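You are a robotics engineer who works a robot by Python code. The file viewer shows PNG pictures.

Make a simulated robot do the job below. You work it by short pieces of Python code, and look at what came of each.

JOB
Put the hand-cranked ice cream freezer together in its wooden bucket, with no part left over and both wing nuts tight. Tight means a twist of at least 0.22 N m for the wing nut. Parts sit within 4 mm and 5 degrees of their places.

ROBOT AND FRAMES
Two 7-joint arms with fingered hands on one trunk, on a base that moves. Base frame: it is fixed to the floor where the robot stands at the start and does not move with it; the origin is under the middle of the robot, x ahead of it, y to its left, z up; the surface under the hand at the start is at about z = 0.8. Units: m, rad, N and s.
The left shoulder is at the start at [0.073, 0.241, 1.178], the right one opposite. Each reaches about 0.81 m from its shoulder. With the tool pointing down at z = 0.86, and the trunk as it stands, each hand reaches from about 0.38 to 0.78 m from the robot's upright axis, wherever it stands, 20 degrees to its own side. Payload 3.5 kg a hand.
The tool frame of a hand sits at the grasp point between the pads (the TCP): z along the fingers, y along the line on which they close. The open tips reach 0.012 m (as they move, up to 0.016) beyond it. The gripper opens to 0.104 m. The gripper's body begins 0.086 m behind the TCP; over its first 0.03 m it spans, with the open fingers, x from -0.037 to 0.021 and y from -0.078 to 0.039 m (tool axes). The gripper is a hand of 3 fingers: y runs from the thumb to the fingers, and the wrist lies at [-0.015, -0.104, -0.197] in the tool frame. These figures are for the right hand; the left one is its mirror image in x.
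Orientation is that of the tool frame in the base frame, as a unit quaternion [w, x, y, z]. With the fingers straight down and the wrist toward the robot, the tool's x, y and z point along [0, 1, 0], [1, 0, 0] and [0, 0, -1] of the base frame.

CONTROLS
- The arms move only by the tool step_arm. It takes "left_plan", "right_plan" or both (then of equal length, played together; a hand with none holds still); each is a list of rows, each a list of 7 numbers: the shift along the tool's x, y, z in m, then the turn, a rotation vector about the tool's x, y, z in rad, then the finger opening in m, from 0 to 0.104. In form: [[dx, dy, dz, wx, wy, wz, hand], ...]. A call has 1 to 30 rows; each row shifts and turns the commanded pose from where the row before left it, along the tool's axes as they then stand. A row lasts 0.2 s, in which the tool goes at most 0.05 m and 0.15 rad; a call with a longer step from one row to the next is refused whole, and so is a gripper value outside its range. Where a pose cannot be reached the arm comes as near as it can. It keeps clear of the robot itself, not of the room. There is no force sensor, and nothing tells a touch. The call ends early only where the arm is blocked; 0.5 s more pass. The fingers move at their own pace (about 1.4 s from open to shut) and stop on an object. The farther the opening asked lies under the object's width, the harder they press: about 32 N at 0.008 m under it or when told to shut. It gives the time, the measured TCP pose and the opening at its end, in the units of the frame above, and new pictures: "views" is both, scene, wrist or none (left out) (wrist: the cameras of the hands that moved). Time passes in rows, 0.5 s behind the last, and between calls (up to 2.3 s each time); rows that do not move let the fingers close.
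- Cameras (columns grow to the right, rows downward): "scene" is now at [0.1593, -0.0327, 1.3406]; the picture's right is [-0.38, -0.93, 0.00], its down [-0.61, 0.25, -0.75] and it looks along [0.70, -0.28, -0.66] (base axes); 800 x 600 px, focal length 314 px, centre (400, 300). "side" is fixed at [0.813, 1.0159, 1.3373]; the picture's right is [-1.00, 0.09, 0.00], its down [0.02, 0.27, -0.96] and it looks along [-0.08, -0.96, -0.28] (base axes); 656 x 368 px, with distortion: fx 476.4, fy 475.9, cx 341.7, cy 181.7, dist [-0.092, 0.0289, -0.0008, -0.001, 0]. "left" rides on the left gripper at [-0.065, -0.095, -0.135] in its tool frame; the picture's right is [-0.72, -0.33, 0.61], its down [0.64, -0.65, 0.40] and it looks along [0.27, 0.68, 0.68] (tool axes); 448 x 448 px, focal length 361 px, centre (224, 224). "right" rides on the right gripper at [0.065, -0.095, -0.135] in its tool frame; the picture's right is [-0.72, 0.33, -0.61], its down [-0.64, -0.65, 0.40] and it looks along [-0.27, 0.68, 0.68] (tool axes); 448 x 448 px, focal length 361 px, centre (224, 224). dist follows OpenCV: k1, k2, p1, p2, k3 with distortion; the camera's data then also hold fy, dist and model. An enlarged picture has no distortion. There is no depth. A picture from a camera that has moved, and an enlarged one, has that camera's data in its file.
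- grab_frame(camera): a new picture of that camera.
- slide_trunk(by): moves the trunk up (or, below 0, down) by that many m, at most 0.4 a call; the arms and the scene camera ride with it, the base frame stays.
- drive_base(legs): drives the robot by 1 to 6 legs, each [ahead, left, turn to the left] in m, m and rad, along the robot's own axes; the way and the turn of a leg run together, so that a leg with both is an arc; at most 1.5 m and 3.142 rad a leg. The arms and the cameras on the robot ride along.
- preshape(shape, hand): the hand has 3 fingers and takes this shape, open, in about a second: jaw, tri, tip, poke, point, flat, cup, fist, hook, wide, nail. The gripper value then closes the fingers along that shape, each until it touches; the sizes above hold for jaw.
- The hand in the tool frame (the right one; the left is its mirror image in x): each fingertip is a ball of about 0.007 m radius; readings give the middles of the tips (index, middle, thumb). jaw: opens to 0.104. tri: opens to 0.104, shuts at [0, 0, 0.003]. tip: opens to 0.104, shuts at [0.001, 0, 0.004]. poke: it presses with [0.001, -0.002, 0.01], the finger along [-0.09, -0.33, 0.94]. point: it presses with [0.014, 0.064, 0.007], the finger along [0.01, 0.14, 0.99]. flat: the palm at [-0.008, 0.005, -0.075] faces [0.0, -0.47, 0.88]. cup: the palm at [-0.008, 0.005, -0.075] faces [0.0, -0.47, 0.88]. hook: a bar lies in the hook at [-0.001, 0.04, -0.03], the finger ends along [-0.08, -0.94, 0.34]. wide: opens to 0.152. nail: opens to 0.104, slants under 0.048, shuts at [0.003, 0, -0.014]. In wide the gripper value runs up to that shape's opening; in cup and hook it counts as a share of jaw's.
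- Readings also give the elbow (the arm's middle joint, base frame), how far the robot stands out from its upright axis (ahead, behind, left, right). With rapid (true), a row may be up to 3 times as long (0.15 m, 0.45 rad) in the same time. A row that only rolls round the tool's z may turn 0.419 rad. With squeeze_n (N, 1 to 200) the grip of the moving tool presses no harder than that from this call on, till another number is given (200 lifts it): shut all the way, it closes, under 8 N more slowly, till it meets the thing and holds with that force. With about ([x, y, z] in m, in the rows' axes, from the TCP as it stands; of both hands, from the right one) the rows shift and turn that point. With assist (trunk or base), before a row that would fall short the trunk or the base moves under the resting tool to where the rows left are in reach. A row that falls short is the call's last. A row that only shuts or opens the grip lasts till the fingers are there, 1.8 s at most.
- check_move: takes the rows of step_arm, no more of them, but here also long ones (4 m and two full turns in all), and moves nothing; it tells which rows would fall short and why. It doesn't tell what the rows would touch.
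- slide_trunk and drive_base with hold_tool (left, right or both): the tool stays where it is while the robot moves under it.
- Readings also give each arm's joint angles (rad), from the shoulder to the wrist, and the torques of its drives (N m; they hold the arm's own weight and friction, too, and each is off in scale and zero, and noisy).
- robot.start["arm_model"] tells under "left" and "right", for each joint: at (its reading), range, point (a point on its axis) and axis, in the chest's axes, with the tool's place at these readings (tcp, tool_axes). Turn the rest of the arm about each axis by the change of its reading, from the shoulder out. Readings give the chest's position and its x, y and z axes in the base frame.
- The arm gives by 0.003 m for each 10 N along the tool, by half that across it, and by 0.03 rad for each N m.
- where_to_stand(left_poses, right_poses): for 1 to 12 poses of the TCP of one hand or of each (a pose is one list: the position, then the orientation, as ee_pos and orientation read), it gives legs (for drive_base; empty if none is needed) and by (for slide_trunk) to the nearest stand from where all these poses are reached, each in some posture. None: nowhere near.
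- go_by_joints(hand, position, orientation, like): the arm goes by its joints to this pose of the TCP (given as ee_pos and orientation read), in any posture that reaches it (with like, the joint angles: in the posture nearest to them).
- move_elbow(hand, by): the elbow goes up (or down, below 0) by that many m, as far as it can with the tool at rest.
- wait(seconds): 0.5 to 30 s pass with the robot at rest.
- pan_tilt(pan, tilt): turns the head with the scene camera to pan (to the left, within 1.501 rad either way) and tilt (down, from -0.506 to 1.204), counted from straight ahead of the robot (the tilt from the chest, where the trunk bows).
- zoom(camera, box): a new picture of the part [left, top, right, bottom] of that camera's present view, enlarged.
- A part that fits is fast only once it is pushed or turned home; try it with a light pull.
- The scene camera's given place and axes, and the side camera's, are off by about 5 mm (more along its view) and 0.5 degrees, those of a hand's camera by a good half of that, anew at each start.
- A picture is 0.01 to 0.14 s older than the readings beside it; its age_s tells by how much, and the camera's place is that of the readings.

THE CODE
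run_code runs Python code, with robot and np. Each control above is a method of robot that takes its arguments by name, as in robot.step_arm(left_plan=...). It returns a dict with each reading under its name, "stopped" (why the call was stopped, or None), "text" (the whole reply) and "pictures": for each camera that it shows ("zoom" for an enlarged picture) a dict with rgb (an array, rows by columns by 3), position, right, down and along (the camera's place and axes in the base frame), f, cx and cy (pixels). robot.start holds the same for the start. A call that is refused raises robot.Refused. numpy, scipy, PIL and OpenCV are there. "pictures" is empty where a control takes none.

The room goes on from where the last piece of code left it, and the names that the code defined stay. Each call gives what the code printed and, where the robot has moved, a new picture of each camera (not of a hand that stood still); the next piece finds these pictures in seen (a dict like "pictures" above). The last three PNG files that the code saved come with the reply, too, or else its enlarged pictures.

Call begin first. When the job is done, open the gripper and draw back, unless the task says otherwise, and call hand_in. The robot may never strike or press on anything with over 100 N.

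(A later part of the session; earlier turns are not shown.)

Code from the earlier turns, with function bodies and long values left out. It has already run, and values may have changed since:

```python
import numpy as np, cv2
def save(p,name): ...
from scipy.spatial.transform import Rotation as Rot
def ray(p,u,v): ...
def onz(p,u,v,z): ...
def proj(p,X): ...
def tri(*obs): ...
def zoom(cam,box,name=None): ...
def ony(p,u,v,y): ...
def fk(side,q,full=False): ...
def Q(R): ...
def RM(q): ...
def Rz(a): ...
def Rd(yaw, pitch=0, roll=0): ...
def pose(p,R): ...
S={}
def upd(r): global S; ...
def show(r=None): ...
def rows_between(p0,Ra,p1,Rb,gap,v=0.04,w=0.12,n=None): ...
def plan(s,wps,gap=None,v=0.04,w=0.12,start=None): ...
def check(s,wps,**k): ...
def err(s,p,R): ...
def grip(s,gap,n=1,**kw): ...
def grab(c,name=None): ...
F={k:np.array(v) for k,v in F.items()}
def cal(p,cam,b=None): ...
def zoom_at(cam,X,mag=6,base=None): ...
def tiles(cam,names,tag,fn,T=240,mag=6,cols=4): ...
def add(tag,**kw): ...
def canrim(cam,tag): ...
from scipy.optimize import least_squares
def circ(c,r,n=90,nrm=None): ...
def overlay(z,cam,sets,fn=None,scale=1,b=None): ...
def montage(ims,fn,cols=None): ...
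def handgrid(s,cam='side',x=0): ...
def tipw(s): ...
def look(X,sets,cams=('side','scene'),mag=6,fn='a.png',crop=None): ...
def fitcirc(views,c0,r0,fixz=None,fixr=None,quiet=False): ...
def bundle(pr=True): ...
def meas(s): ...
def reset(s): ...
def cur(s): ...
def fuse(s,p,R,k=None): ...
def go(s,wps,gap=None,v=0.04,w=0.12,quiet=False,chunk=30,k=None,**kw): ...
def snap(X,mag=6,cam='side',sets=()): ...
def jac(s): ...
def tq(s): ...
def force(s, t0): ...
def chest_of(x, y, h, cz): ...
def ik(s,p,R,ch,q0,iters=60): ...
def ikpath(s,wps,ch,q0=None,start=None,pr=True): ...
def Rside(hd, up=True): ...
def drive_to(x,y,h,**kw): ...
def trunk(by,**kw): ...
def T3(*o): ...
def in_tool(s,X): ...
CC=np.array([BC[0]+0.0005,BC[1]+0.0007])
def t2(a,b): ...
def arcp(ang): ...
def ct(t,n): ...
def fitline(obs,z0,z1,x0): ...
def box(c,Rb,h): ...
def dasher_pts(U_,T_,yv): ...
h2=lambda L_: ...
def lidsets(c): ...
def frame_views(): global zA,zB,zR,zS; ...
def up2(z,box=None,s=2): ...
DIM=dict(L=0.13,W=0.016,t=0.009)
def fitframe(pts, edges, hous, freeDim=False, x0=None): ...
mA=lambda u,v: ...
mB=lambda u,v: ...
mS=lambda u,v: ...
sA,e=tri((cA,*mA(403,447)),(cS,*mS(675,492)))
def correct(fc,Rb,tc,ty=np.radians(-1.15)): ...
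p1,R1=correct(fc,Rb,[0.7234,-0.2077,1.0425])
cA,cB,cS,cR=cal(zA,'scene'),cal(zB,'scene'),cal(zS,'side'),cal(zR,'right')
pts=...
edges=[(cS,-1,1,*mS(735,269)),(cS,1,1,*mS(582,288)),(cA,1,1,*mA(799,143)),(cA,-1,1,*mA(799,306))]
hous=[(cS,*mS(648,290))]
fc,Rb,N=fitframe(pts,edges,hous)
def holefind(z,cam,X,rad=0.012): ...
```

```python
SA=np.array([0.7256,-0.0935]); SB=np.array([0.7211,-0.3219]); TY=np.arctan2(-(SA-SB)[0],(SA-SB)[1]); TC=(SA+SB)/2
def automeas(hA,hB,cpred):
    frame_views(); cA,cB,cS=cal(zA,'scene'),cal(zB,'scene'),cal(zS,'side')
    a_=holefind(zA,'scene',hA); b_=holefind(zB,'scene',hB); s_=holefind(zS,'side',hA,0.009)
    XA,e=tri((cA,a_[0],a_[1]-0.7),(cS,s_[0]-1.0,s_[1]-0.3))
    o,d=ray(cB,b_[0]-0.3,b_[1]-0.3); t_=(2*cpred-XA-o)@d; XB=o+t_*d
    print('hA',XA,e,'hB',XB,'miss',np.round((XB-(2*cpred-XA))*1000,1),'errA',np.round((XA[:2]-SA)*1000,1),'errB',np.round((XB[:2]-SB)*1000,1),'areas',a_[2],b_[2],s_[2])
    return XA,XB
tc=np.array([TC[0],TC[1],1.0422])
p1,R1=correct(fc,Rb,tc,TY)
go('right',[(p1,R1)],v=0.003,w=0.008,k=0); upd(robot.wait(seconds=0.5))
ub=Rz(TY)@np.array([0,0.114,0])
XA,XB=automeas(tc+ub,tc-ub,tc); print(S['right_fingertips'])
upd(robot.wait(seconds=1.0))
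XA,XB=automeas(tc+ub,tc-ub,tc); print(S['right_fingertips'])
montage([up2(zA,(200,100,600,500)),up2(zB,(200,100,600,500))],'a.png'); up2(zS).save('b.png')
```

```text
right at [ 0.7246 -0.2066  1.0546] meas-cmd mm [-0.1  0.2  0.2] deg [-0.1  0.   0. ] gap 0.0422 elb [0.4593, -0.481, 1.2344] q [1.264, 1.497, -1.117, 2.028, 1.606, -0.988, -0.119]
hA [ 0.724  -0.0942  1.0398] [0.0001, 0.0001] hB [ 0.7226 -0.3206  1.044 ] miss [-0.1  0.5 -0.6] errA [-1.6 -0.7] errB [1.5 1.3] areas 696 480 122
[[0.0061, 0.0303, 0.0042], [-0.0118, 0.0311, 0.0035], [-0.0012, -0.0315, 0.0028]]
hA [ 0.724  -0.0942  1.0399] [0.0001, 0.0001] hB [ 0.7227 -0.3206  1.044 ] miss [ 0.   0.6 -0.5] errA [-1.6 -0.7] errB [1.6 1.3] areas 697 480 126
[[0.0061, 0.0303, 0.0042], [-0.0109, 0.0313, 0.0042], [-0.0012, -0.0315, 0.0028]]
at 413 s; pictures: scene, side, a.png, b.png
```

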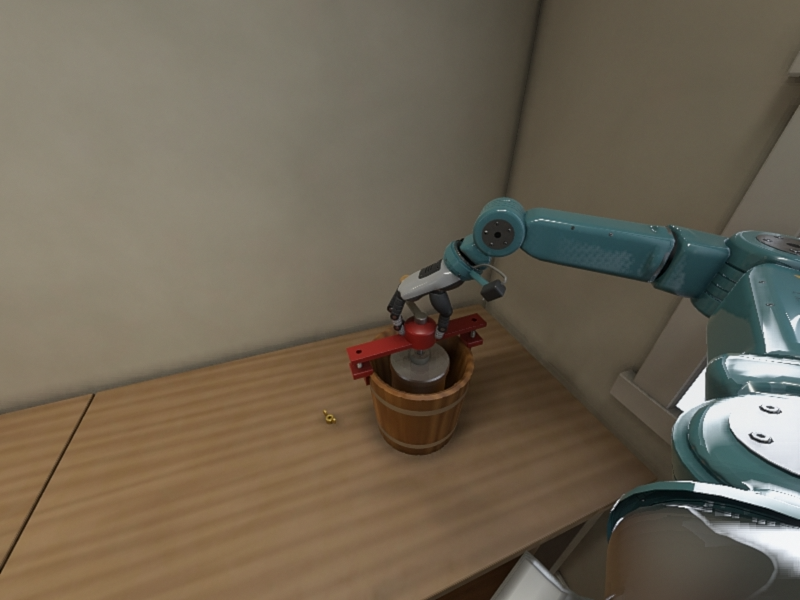

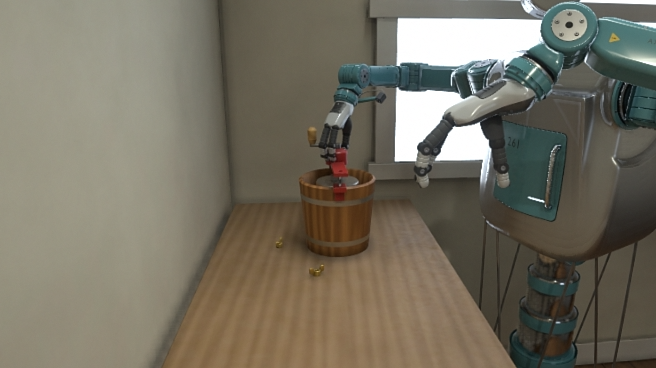

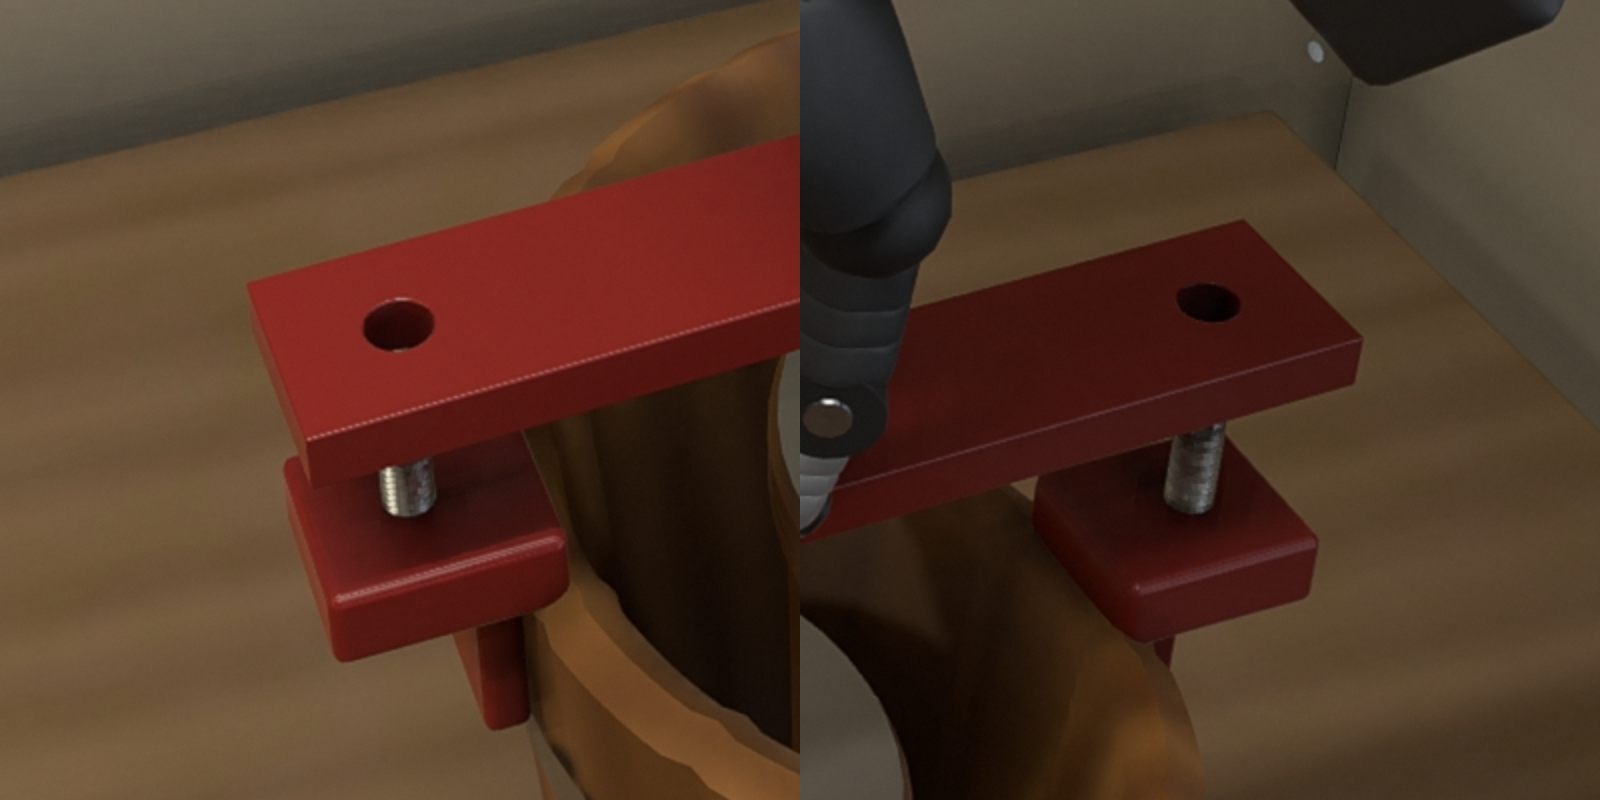

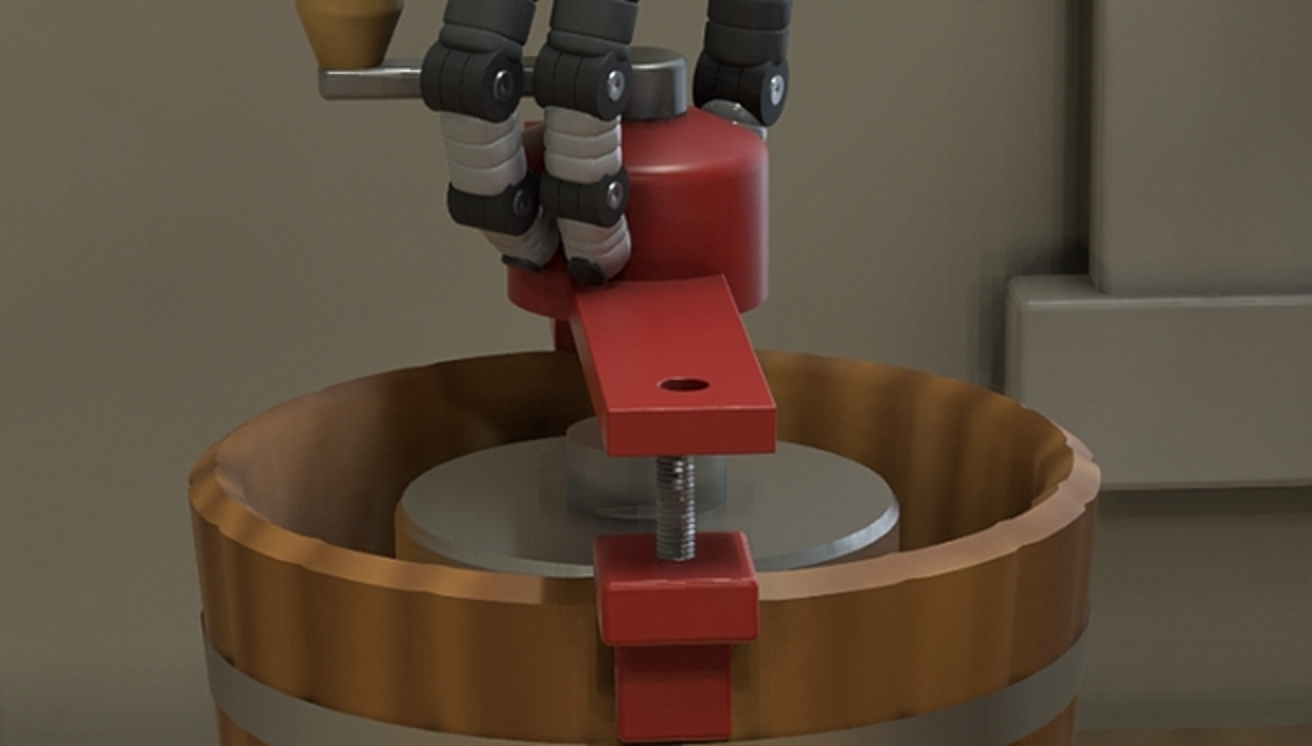

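```python
import inspect
print(SA,SB,TC,TY,tc,ub,CC,DIM)
print(cur('right'))
print(meas('right'))
```

```text
[ 0.7256 -0.0935] [ 0.7211 -0.3219] [ 0.7233 -0.2077] -0.01969972795979166 [ 0.7233 -0.2077  1.0422] [0.0022 0.114  0.    ] [ 0.7242 -0.2072] {'L': np.float64(0.13194191561817434), 'W': np.float64(0.01677956938154484), 't': np.float64(0.009590566687004134)}
(array([ 0.7246, -0.2066,  1.0546]), array([[-0.8018,  0.5972,  0.0222],
       [ 0.5969,  0.8021, -0.02  ],
       [-0.0297, -0.0028, -0.9996]]))
(array([ 0.7247, -0.2065,  1.0547]), array([[-0.8023,  0.5965,  0.0222],
       [ 0.5961,  0.8026, -0.0221],
       [-0.031 , -0.0045, -0.9995]]))
at 413 s; pictures: none, as the robot has not moved
```

```python
XA,XB=automeas(tc+ub,tc-ub,tc)
from PIL import Image
def sv(z,fn): Image.fromarray(z['rgb']).save(fn)
print(zA['rgb'].shape,zS['rgb'].shape,zR['rgb'].shape)
sv(zA,'a.png'); sv(zB,'b.png'); sv(zS,'c.png')
```

```text
hA [ 0.724  -0.0942  1.0399] [0.0001, 0.0001] hB [ 0.7227 -0.3206  1.044 ] miss [-0.   0.6 -0.5] errA [-1.6 -0.7] errB [1.6 1.3] areas 697 480 126
(600, 800, 3) (373, 656, 3) (448, 448, 3)
at 413 s; pictures: a.png, b.png, c.png
```

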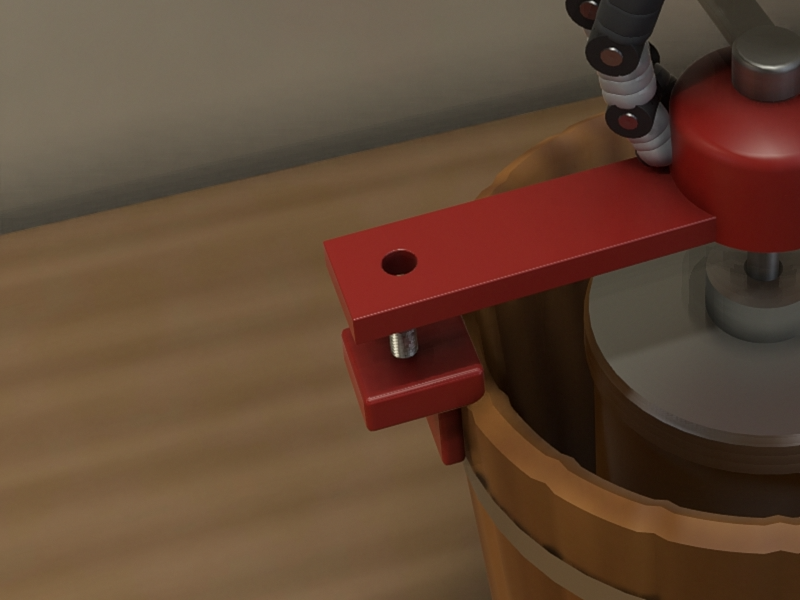

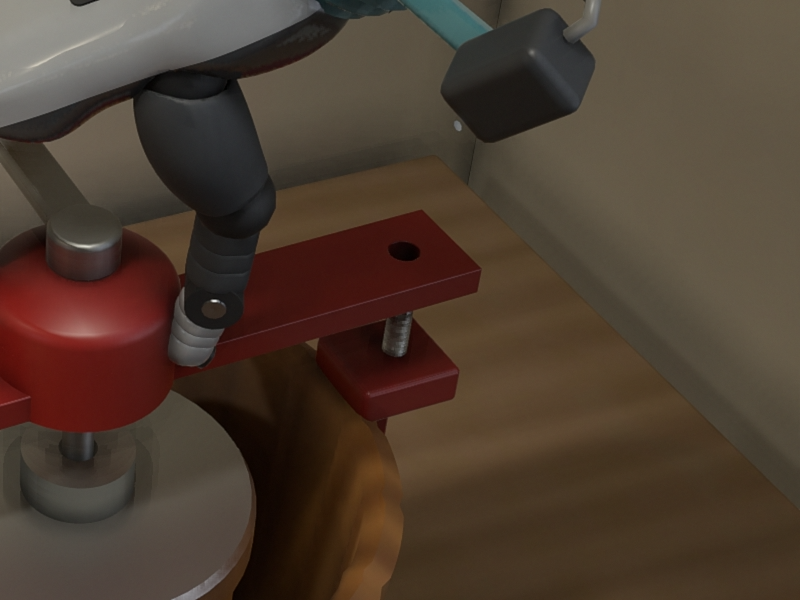

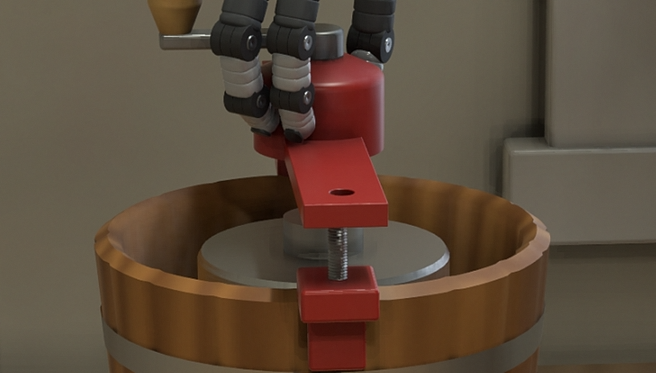

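```python
from scipy.spatial.transform import Rotation as Rot
p,R=cur('right'); c=(XA+XB)/2
dR=Rot.from_rotvec(np.radians([0.3,0,-0.9])).as_matrix()
go('right',[(c+dR@(p-c)+np.array([-0.0002,0,0.0005]),dR@R)],v=0.003,w=0.005,k=0)
XA,XB=automeas(tc+ub,tc-ub,tc)
montage([Image.fromarray(zA['rgb']),Image.fromarray(zB['rgb'])],'a.png'); sv(zS,'c.png')
```

```text
right at [ 0.7244 -0.2067  1.0551] meas-cmd mm [ 0.3 -1.4 -1.1] deg [-0.   0.1  0.1] gap 0.0422 elb [0.4577, -0.4808, 1.2375] q [1.26, 1.508, -1.117, 2.032, 1.606, -0.977, -0.105]
hA [ 0.7244 -0.0953  1.0412] [0.0001, 0.0001] hB [ 0.7206 -0.3218  1.0429] miss [-1.6 -1.7 -0.2] errA [-1.2 -1.8] errB [-0.5  0.1] areas 694 476 120
at 414 s; pictures: scene, side, a.png, c.png
```

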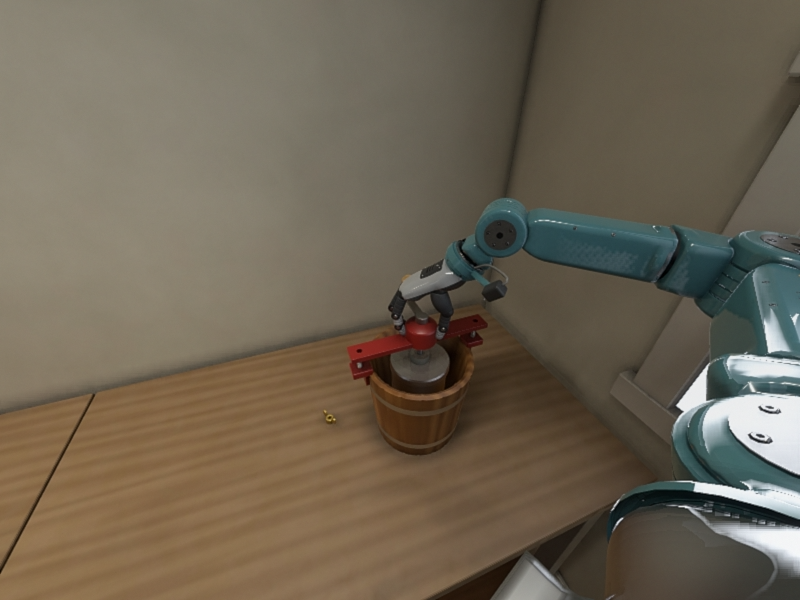

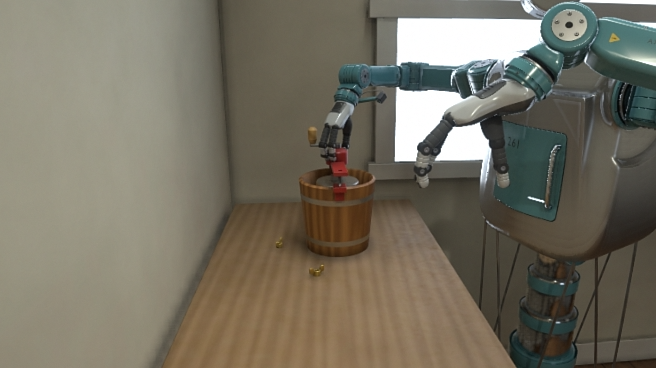

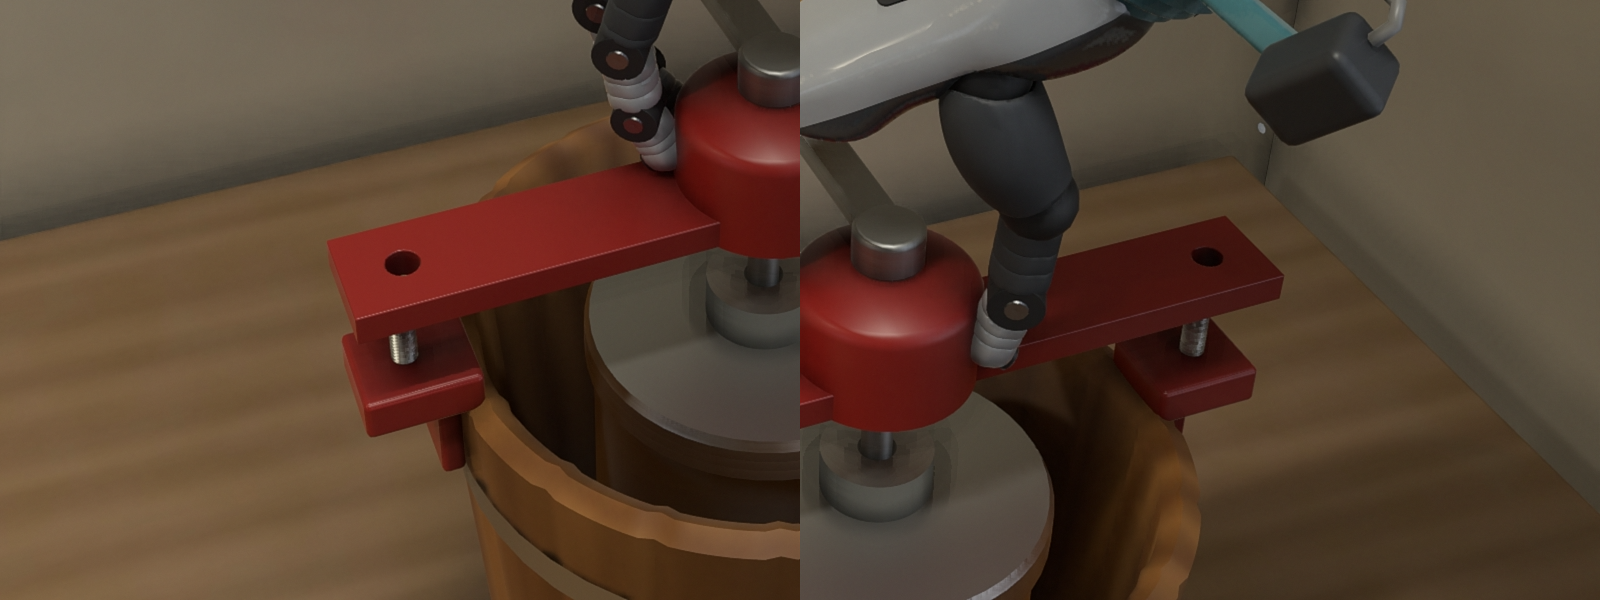

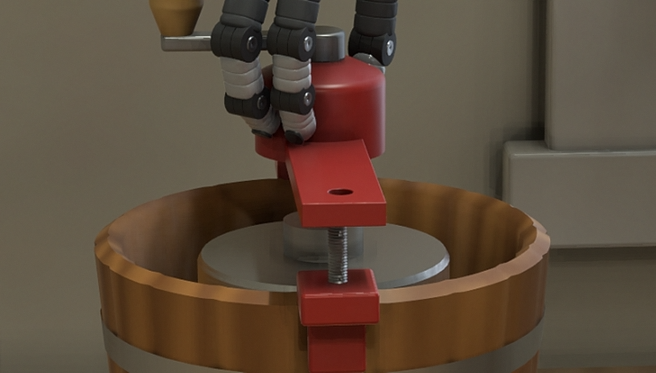

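```python
p,R=cur('right')
go('right',[(p+np.array([0.001,0.0013,0.0]),R)],v=0.003,w=0.005,k=0)
XA,XB=automeas(tc+ub,tc-ub,tc)
t0=tq('right')
montage([Image.fromarray(zA['rgb']),Image.fromarray(zB['rgb'])],'a.png'); sv(zS,'c.png')
```

```text
right at [ 0.7254 -0.2054  1.0551] meas-cmd mm [-0.5  0.1 -0.6] deg [-0.   0.1 -0.1] gap 0.0421 elb [0.4615, -0.4833, 1.2367] q [1.262, 1.503, -1.115, 2.032, 1.604, -0.981, -0.101]
hA [ 0.7264 -0.0946  1.042 ] [0.0001, 0.0001] hB [ 0.7209 -0.3213  1.0435] miss [ 0.6 -0.6  1.1] errA [ 0.8 -1.1] errB [-0.2  0.6] areas 693 482 126
at 414 s; pictures: scene, side, a.png, c.png
```

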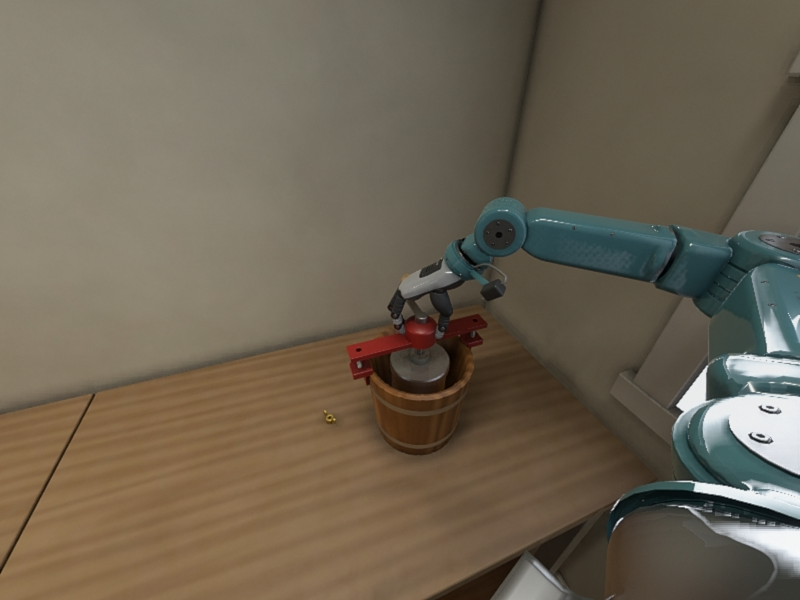

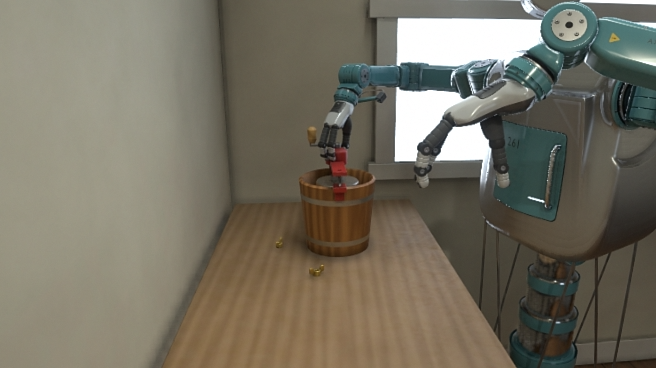

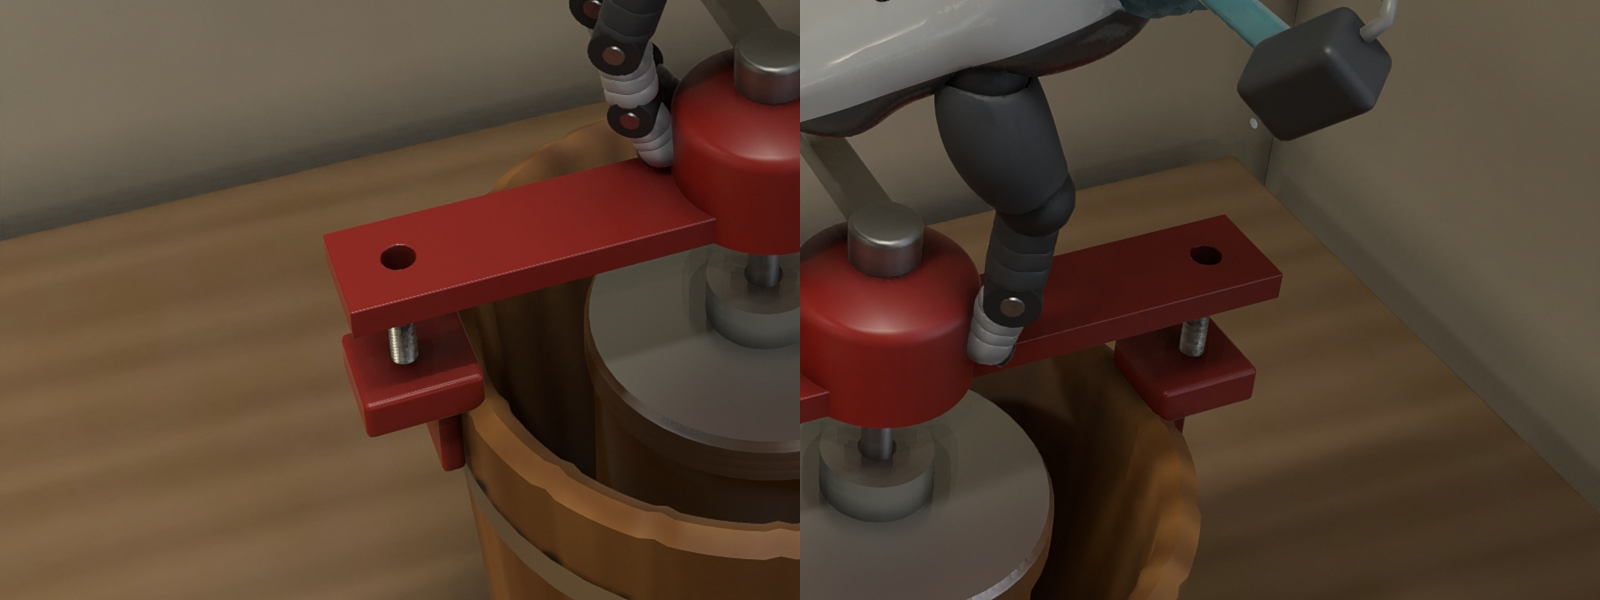

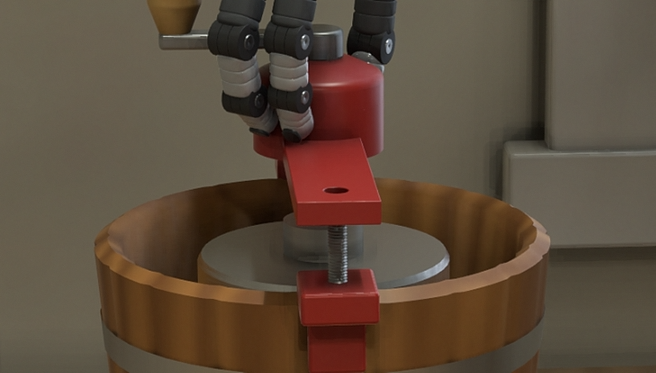

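```python
for i in range(3):
    p,R=cur('right')
    go('right',[(p+np.array([-0.0002 if i==0 else 0,0.0003 if i==0 else 0,-0.0025]),R)],v=0.003,w=0.005,k=0,quiet=True)
    f=force('right',t0); print(i,np.round(cur('right')[0],4),np.round(meas('right')[0],4),'F',np.round(f,1))
    cz=tc.copy(); cz[2]=cur('right')[0][2]-0.0125
    XA,XB=automeas(cz+ub,cz-ub,cz)
    if f[2]>8: break
montage([Image.fromarray(zA['rgb']),Image.fromarray(zB['rgb'])],'a.png'); sv(zS,'c.png')
```

```text
0 [ 0.7252 -0.2051  1.0526] [ 0.7241 -0.2055  1.0517] F [-0.  -0.3 -0.4]
hA [ 0.7274 -0.0932  1.04  ] [0.0002, 0.0002] hB [ 0.7205 -0.3206  1.0401] miss [ 1.2  1.6 -0.1] errA [1.8 0.3] errB [-0.6  1.3] areas 694 468 122
1 [ 0.7252 -0.2051  1.0501] [ 0.7237 -0.2049  1.0493] F [ 0.4  0.5 -1.1]
hA [ 0.7267 -0.0929  1.0369] [0.0001, 0.0001] hB [ 0.72   -0.3206  1.0367] miss [-0.1  1.9 -1.6] errA [1.1 0.6] errB [-1.1  1.3] areas 695 472 120
2 [ 0.7252 -0.2051  1.0476] [ 0.724  -0.2055  1.0465] F [-0.3 -0.6 -0.1]
hA [ 0.7267 -0.093   1.0349] [0.0002, 0.0002] hB [ 0.7203 -0.3209  1.0344] miss [ 0.4  1.5 -0.9] errA [1.1 0.5] errB [-0.8  1. ] areas 695 482 128
at 416 s; pictures: scene, right, side, a.png, c.png
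```

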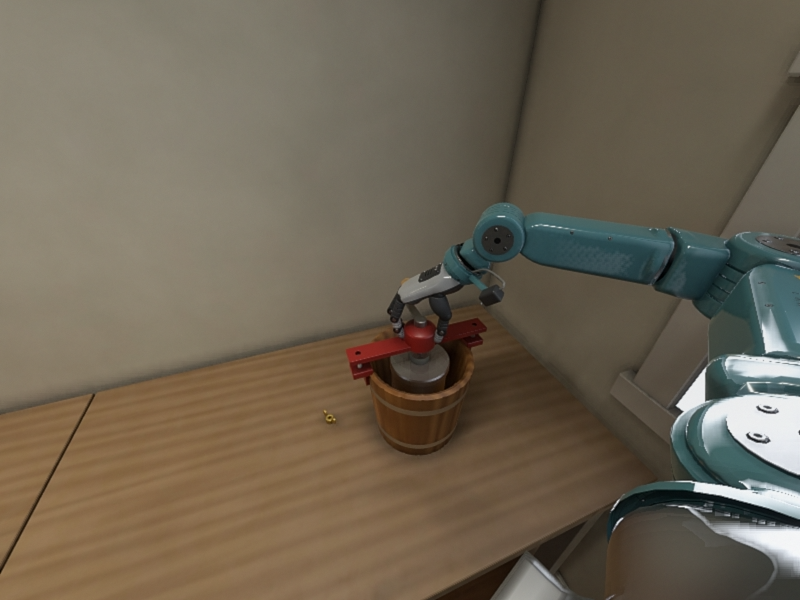

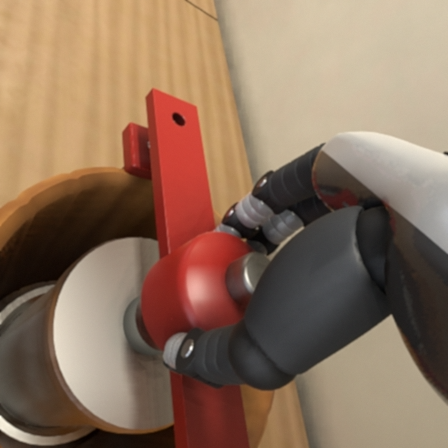

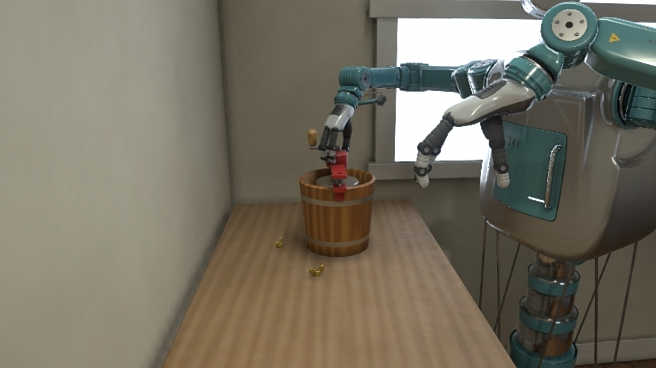

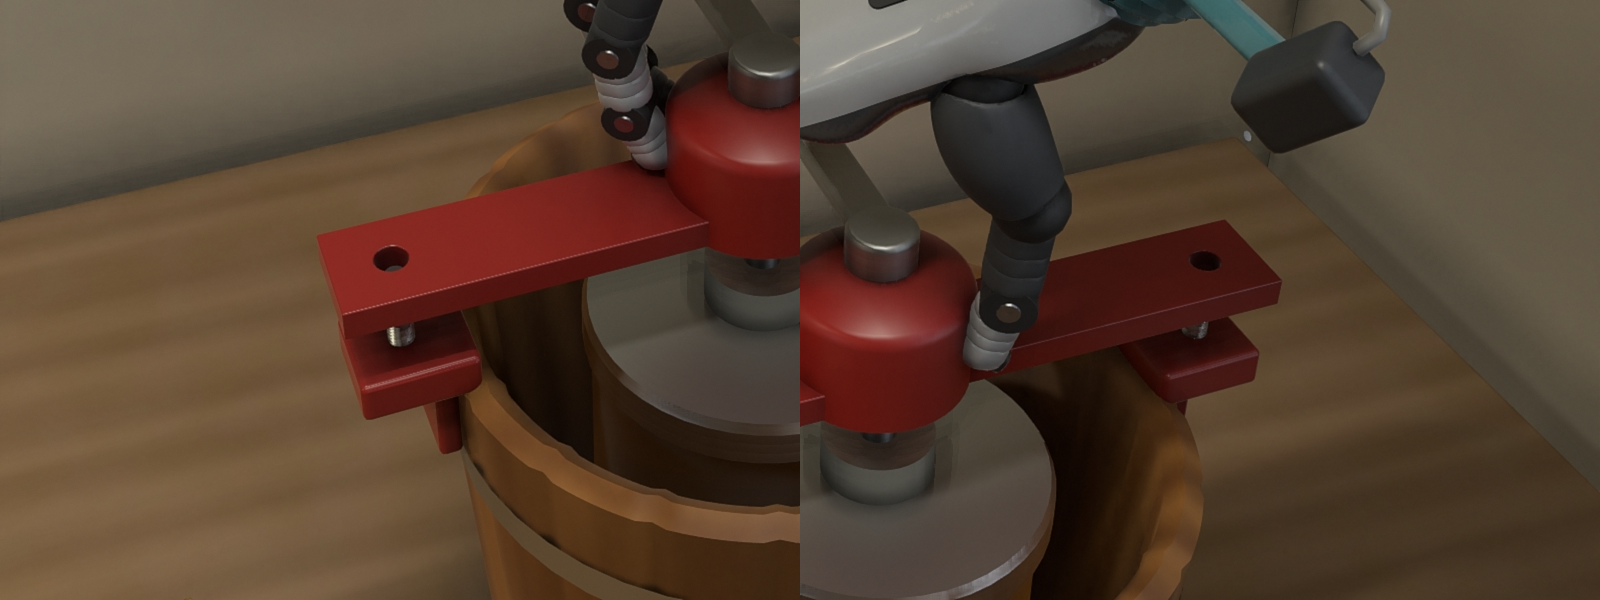

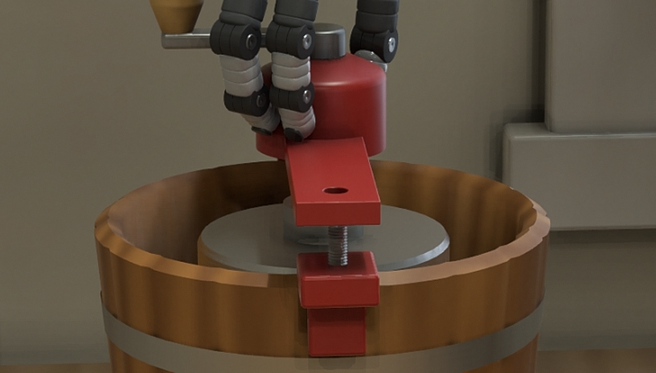

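```python
for i in range(5):
    p,R=cur('right')
    go('right',[(p+np.array([0,-0.0005 if i==0 else 0,-0.003]),R)],v=0.003,w=0.005,k=0,quiet=True)
    f=force('right',t0); print(i,np.round(cur('right')[0],4),np.round(meas('right')[0],4),'F',np.round(f,1),S['right_finger_gap'])
    if f[2]>6: break
frame_views()
montage([Image.fromarray(zA['rgb']),Image.fromarray(zB['rgb'])],'a.png'); sv(zS,'c.png')
```

```text
0 [ 0.7252 -0.2056  1.0446] [ 0.7233 -0.2062  1.0445] F [-0.6 -0.7  0.5] 0.042
1 [ 0.7252 -0.2056  1.0416] [ 0.7238 -0.2039  1.0407] F [ 0.4 -0.8 -0.4] 0.042
2 [ 0.7252 -0.2056  1.0386] [ 0.7248 -0.2042  1.037 ] F [-0.3 -0.6 -0.1] 0.042
3 [ 0.7252 -0.2056  1.0356] [ 0.7229 -0.2055  1.0341] F [ 0.3  0.8 -1.5] 0.042
4 [ 0.7252 -0.2056  1.0326] [ 0.7241 -0.2061  1.0317] F [-0.4 -0.7  0.1] 0.042
at 419 s; pictures: scene, right, side, a.png, c.png
```

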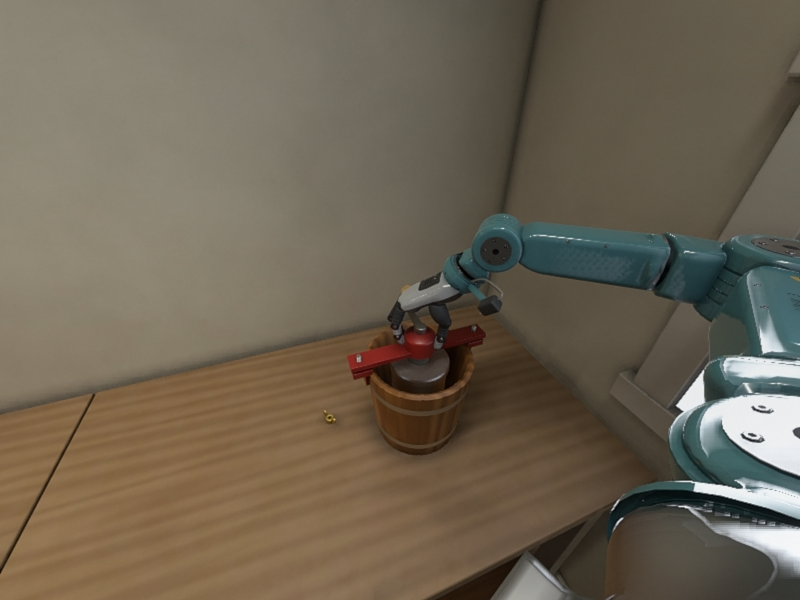

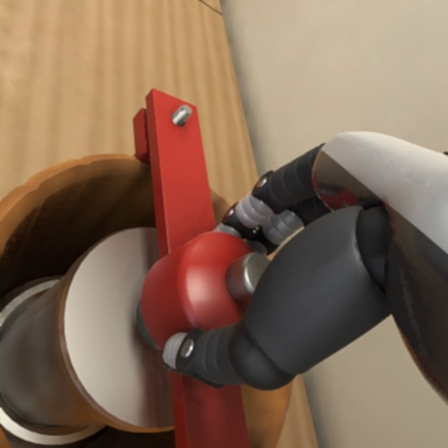

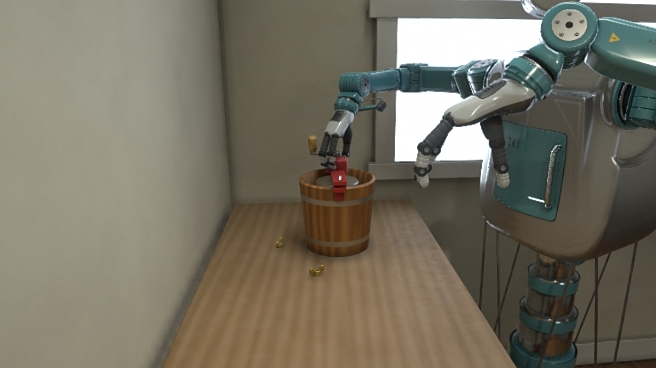

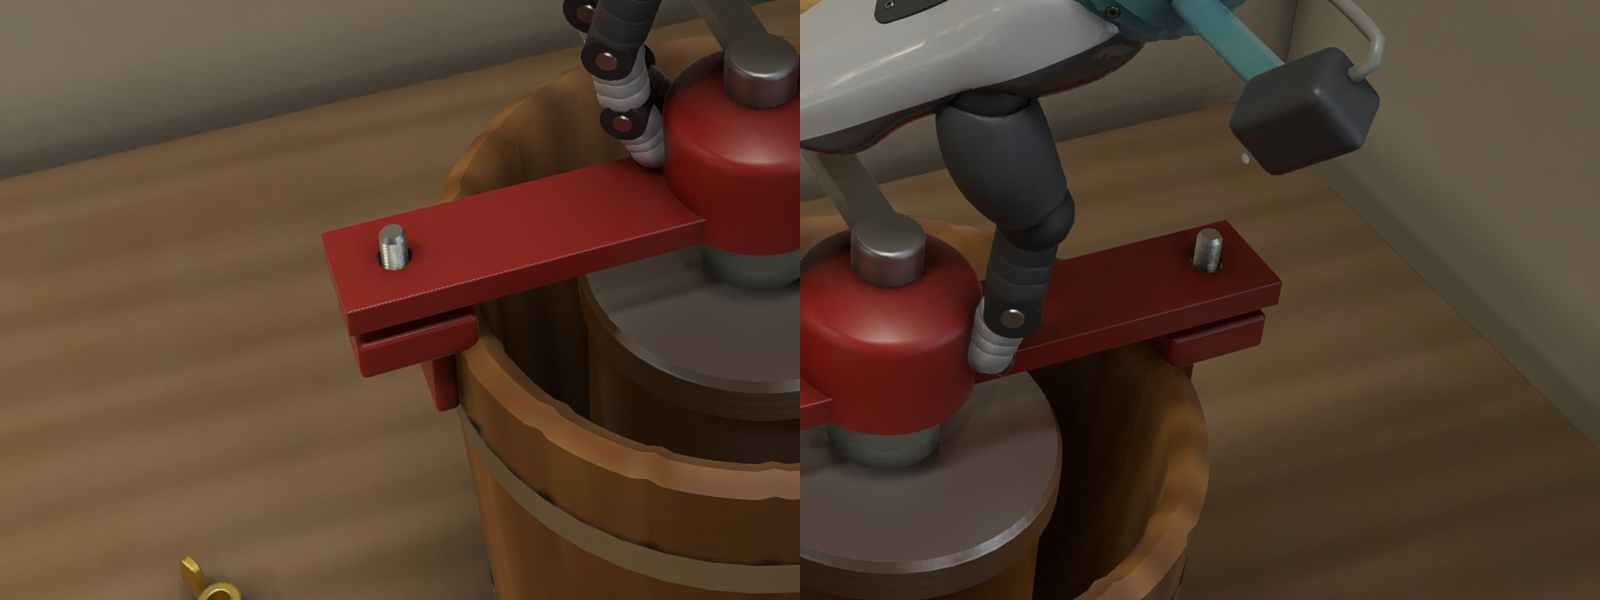

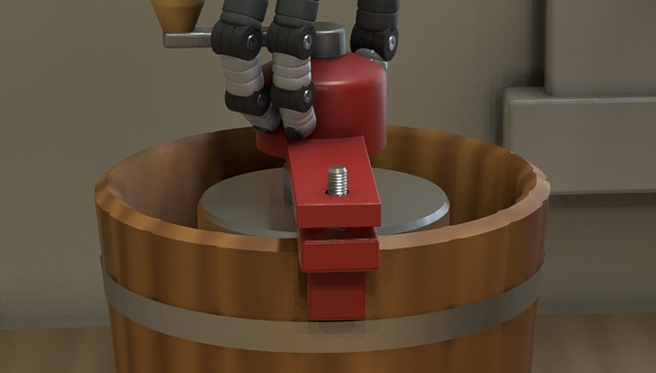

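```python
for i in range(6):
    p,R=cur('right')
    go('right',[(p+np.array([0,-0.0004 if i==0 else 0,-0.002]),R)],v=0.002,w=0.005,k=0,quiet=True)
    f=force('right',t0); print(i,np.round(cur('right')[0],4),np.round(meas('right')[0],4),'F',np.round(f,1),S['right_finger_gap'])
    if f[2]>6: break
frame_views()
montage([Image.fromarray(zA['rgb']),Image.fromarray(zB['rgb'])],'a.png'); sv(zS,'c.png')
```

```text
0 [ 0.7252 -0.206   1.0306] [ 0.7233 -0.2045  1.0303] F [ 0.3  0.6 -0.9] 0.042
1 [ 0.7252 -0.206   1.0286] [ 0.7227 -0.2059  1.0282] F [ 0.7  0.4 -1.3] 0.042
2 [ 0.7252 -0.206   1.0266] [ 0.7236 -0.2063  1.0264] F [-0.1 -0.3  0.4] 0.042
3 [ 0.7252 -0.206   1.0246] [ 0.7238 -0.2064  1.0261] F [-0.7 -0.7  5.4] 0.042
4 [ 0.7252 -0.206   1.0226] [ 0.7239 -0.2064  1.0259] F [-0.6 -2.5 13.4] 0.0425
at 422 s; pictures: scene, right, side, a.png, c.png
```

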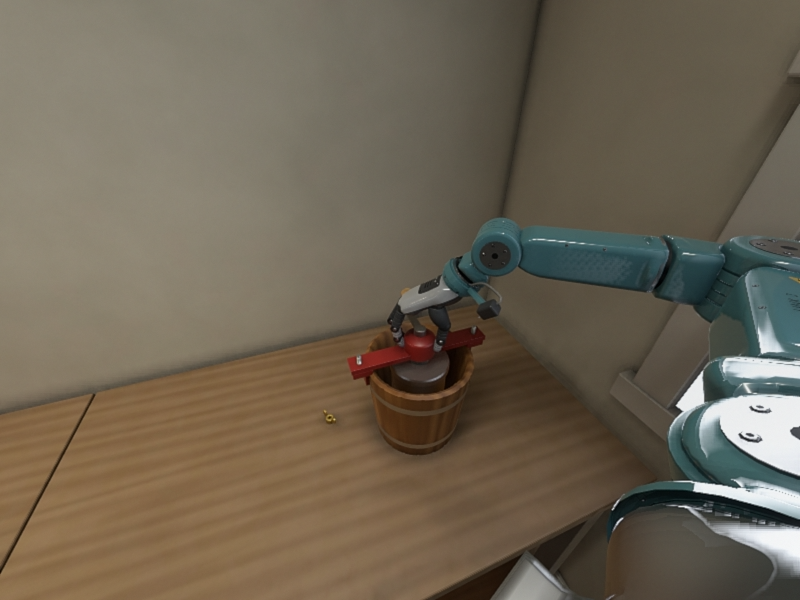

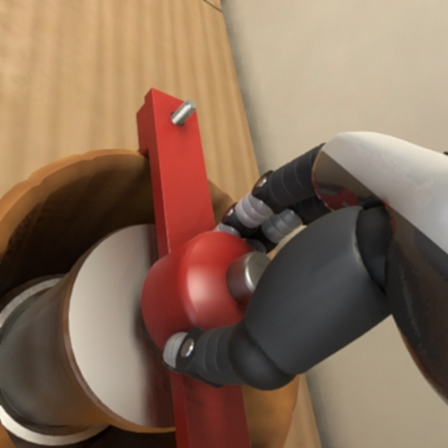

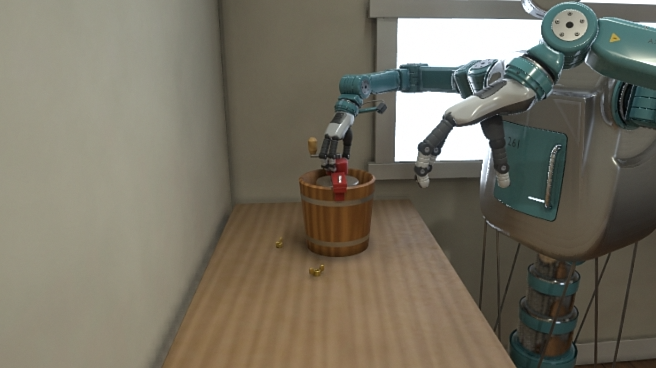

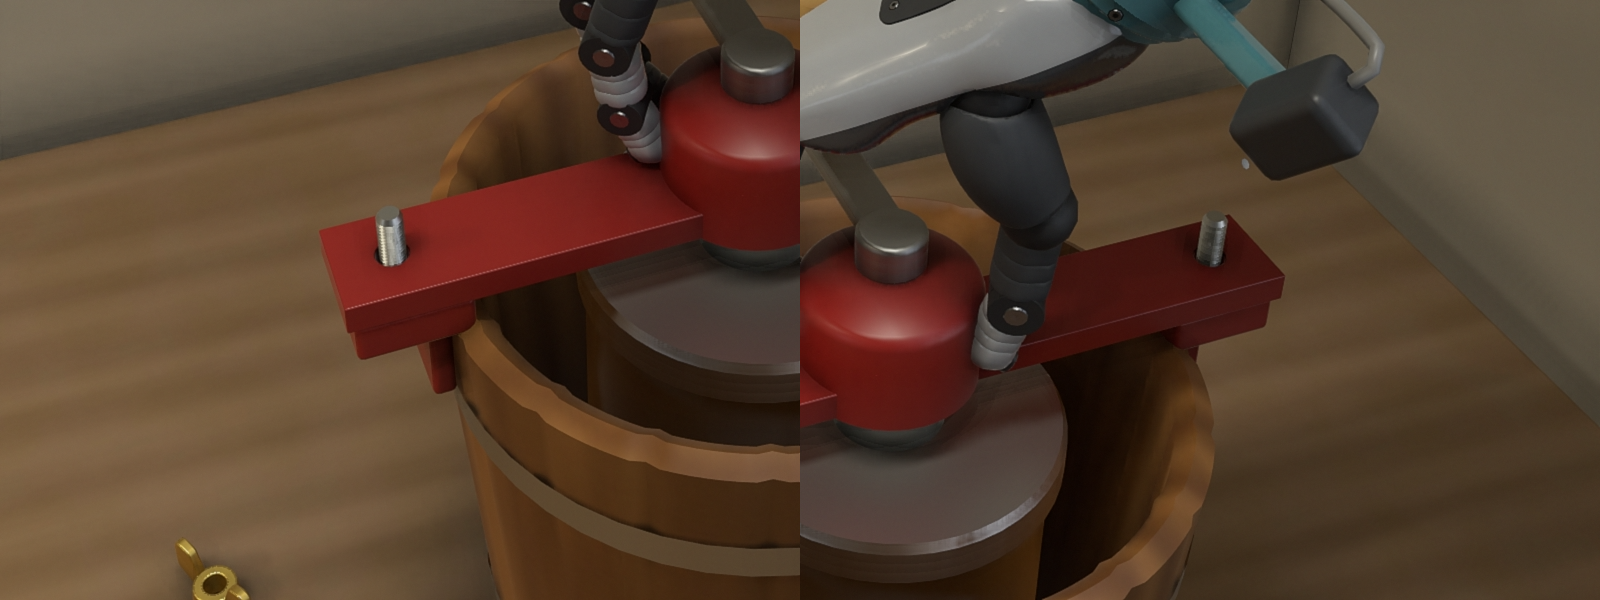

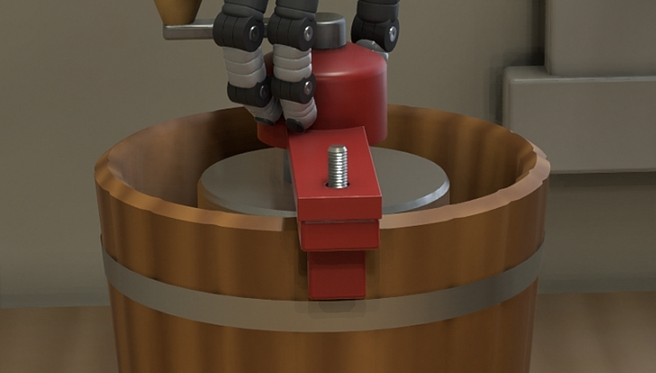

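```python
p,R=cur('right')
go('right',[(p+np.array([-0.0005,0,0.004]),R)],v=0.002,w=0.005,k=0,quiet=True)
grip('right',0.05,squeeze_n=10)
p,R=cur('right')
go('right',[(p+np.array([0,0,0.004]),R)],v=0.002,w=0.005,k=0,quiet=True)
grip('right',0.066)
frame_views()
montage([Image.fromarray(zA['rgb']),Image.fromarray(zB['rgb'])],'a.png'); sv(zS,'c.png')
```

```text
right gap 0.0504 tips [[0.0061, 0.0315, 0.0031], [-0.0115, 0.0323, 0.0035], [0.0013, -0.0341, 0.003]] pos [0.7232, -0.2062, 1.0263]
right gap 0.069 tips [[0.0064, 0.0395, 0.0045], [-0.0109, 0.04, 0.0031], [-0.0008, -0.0405, 0.003]] pos [0.7224, -0.207, 1.0299]
at 427 s; pictures: scene, right, side, a.png, c.png
```

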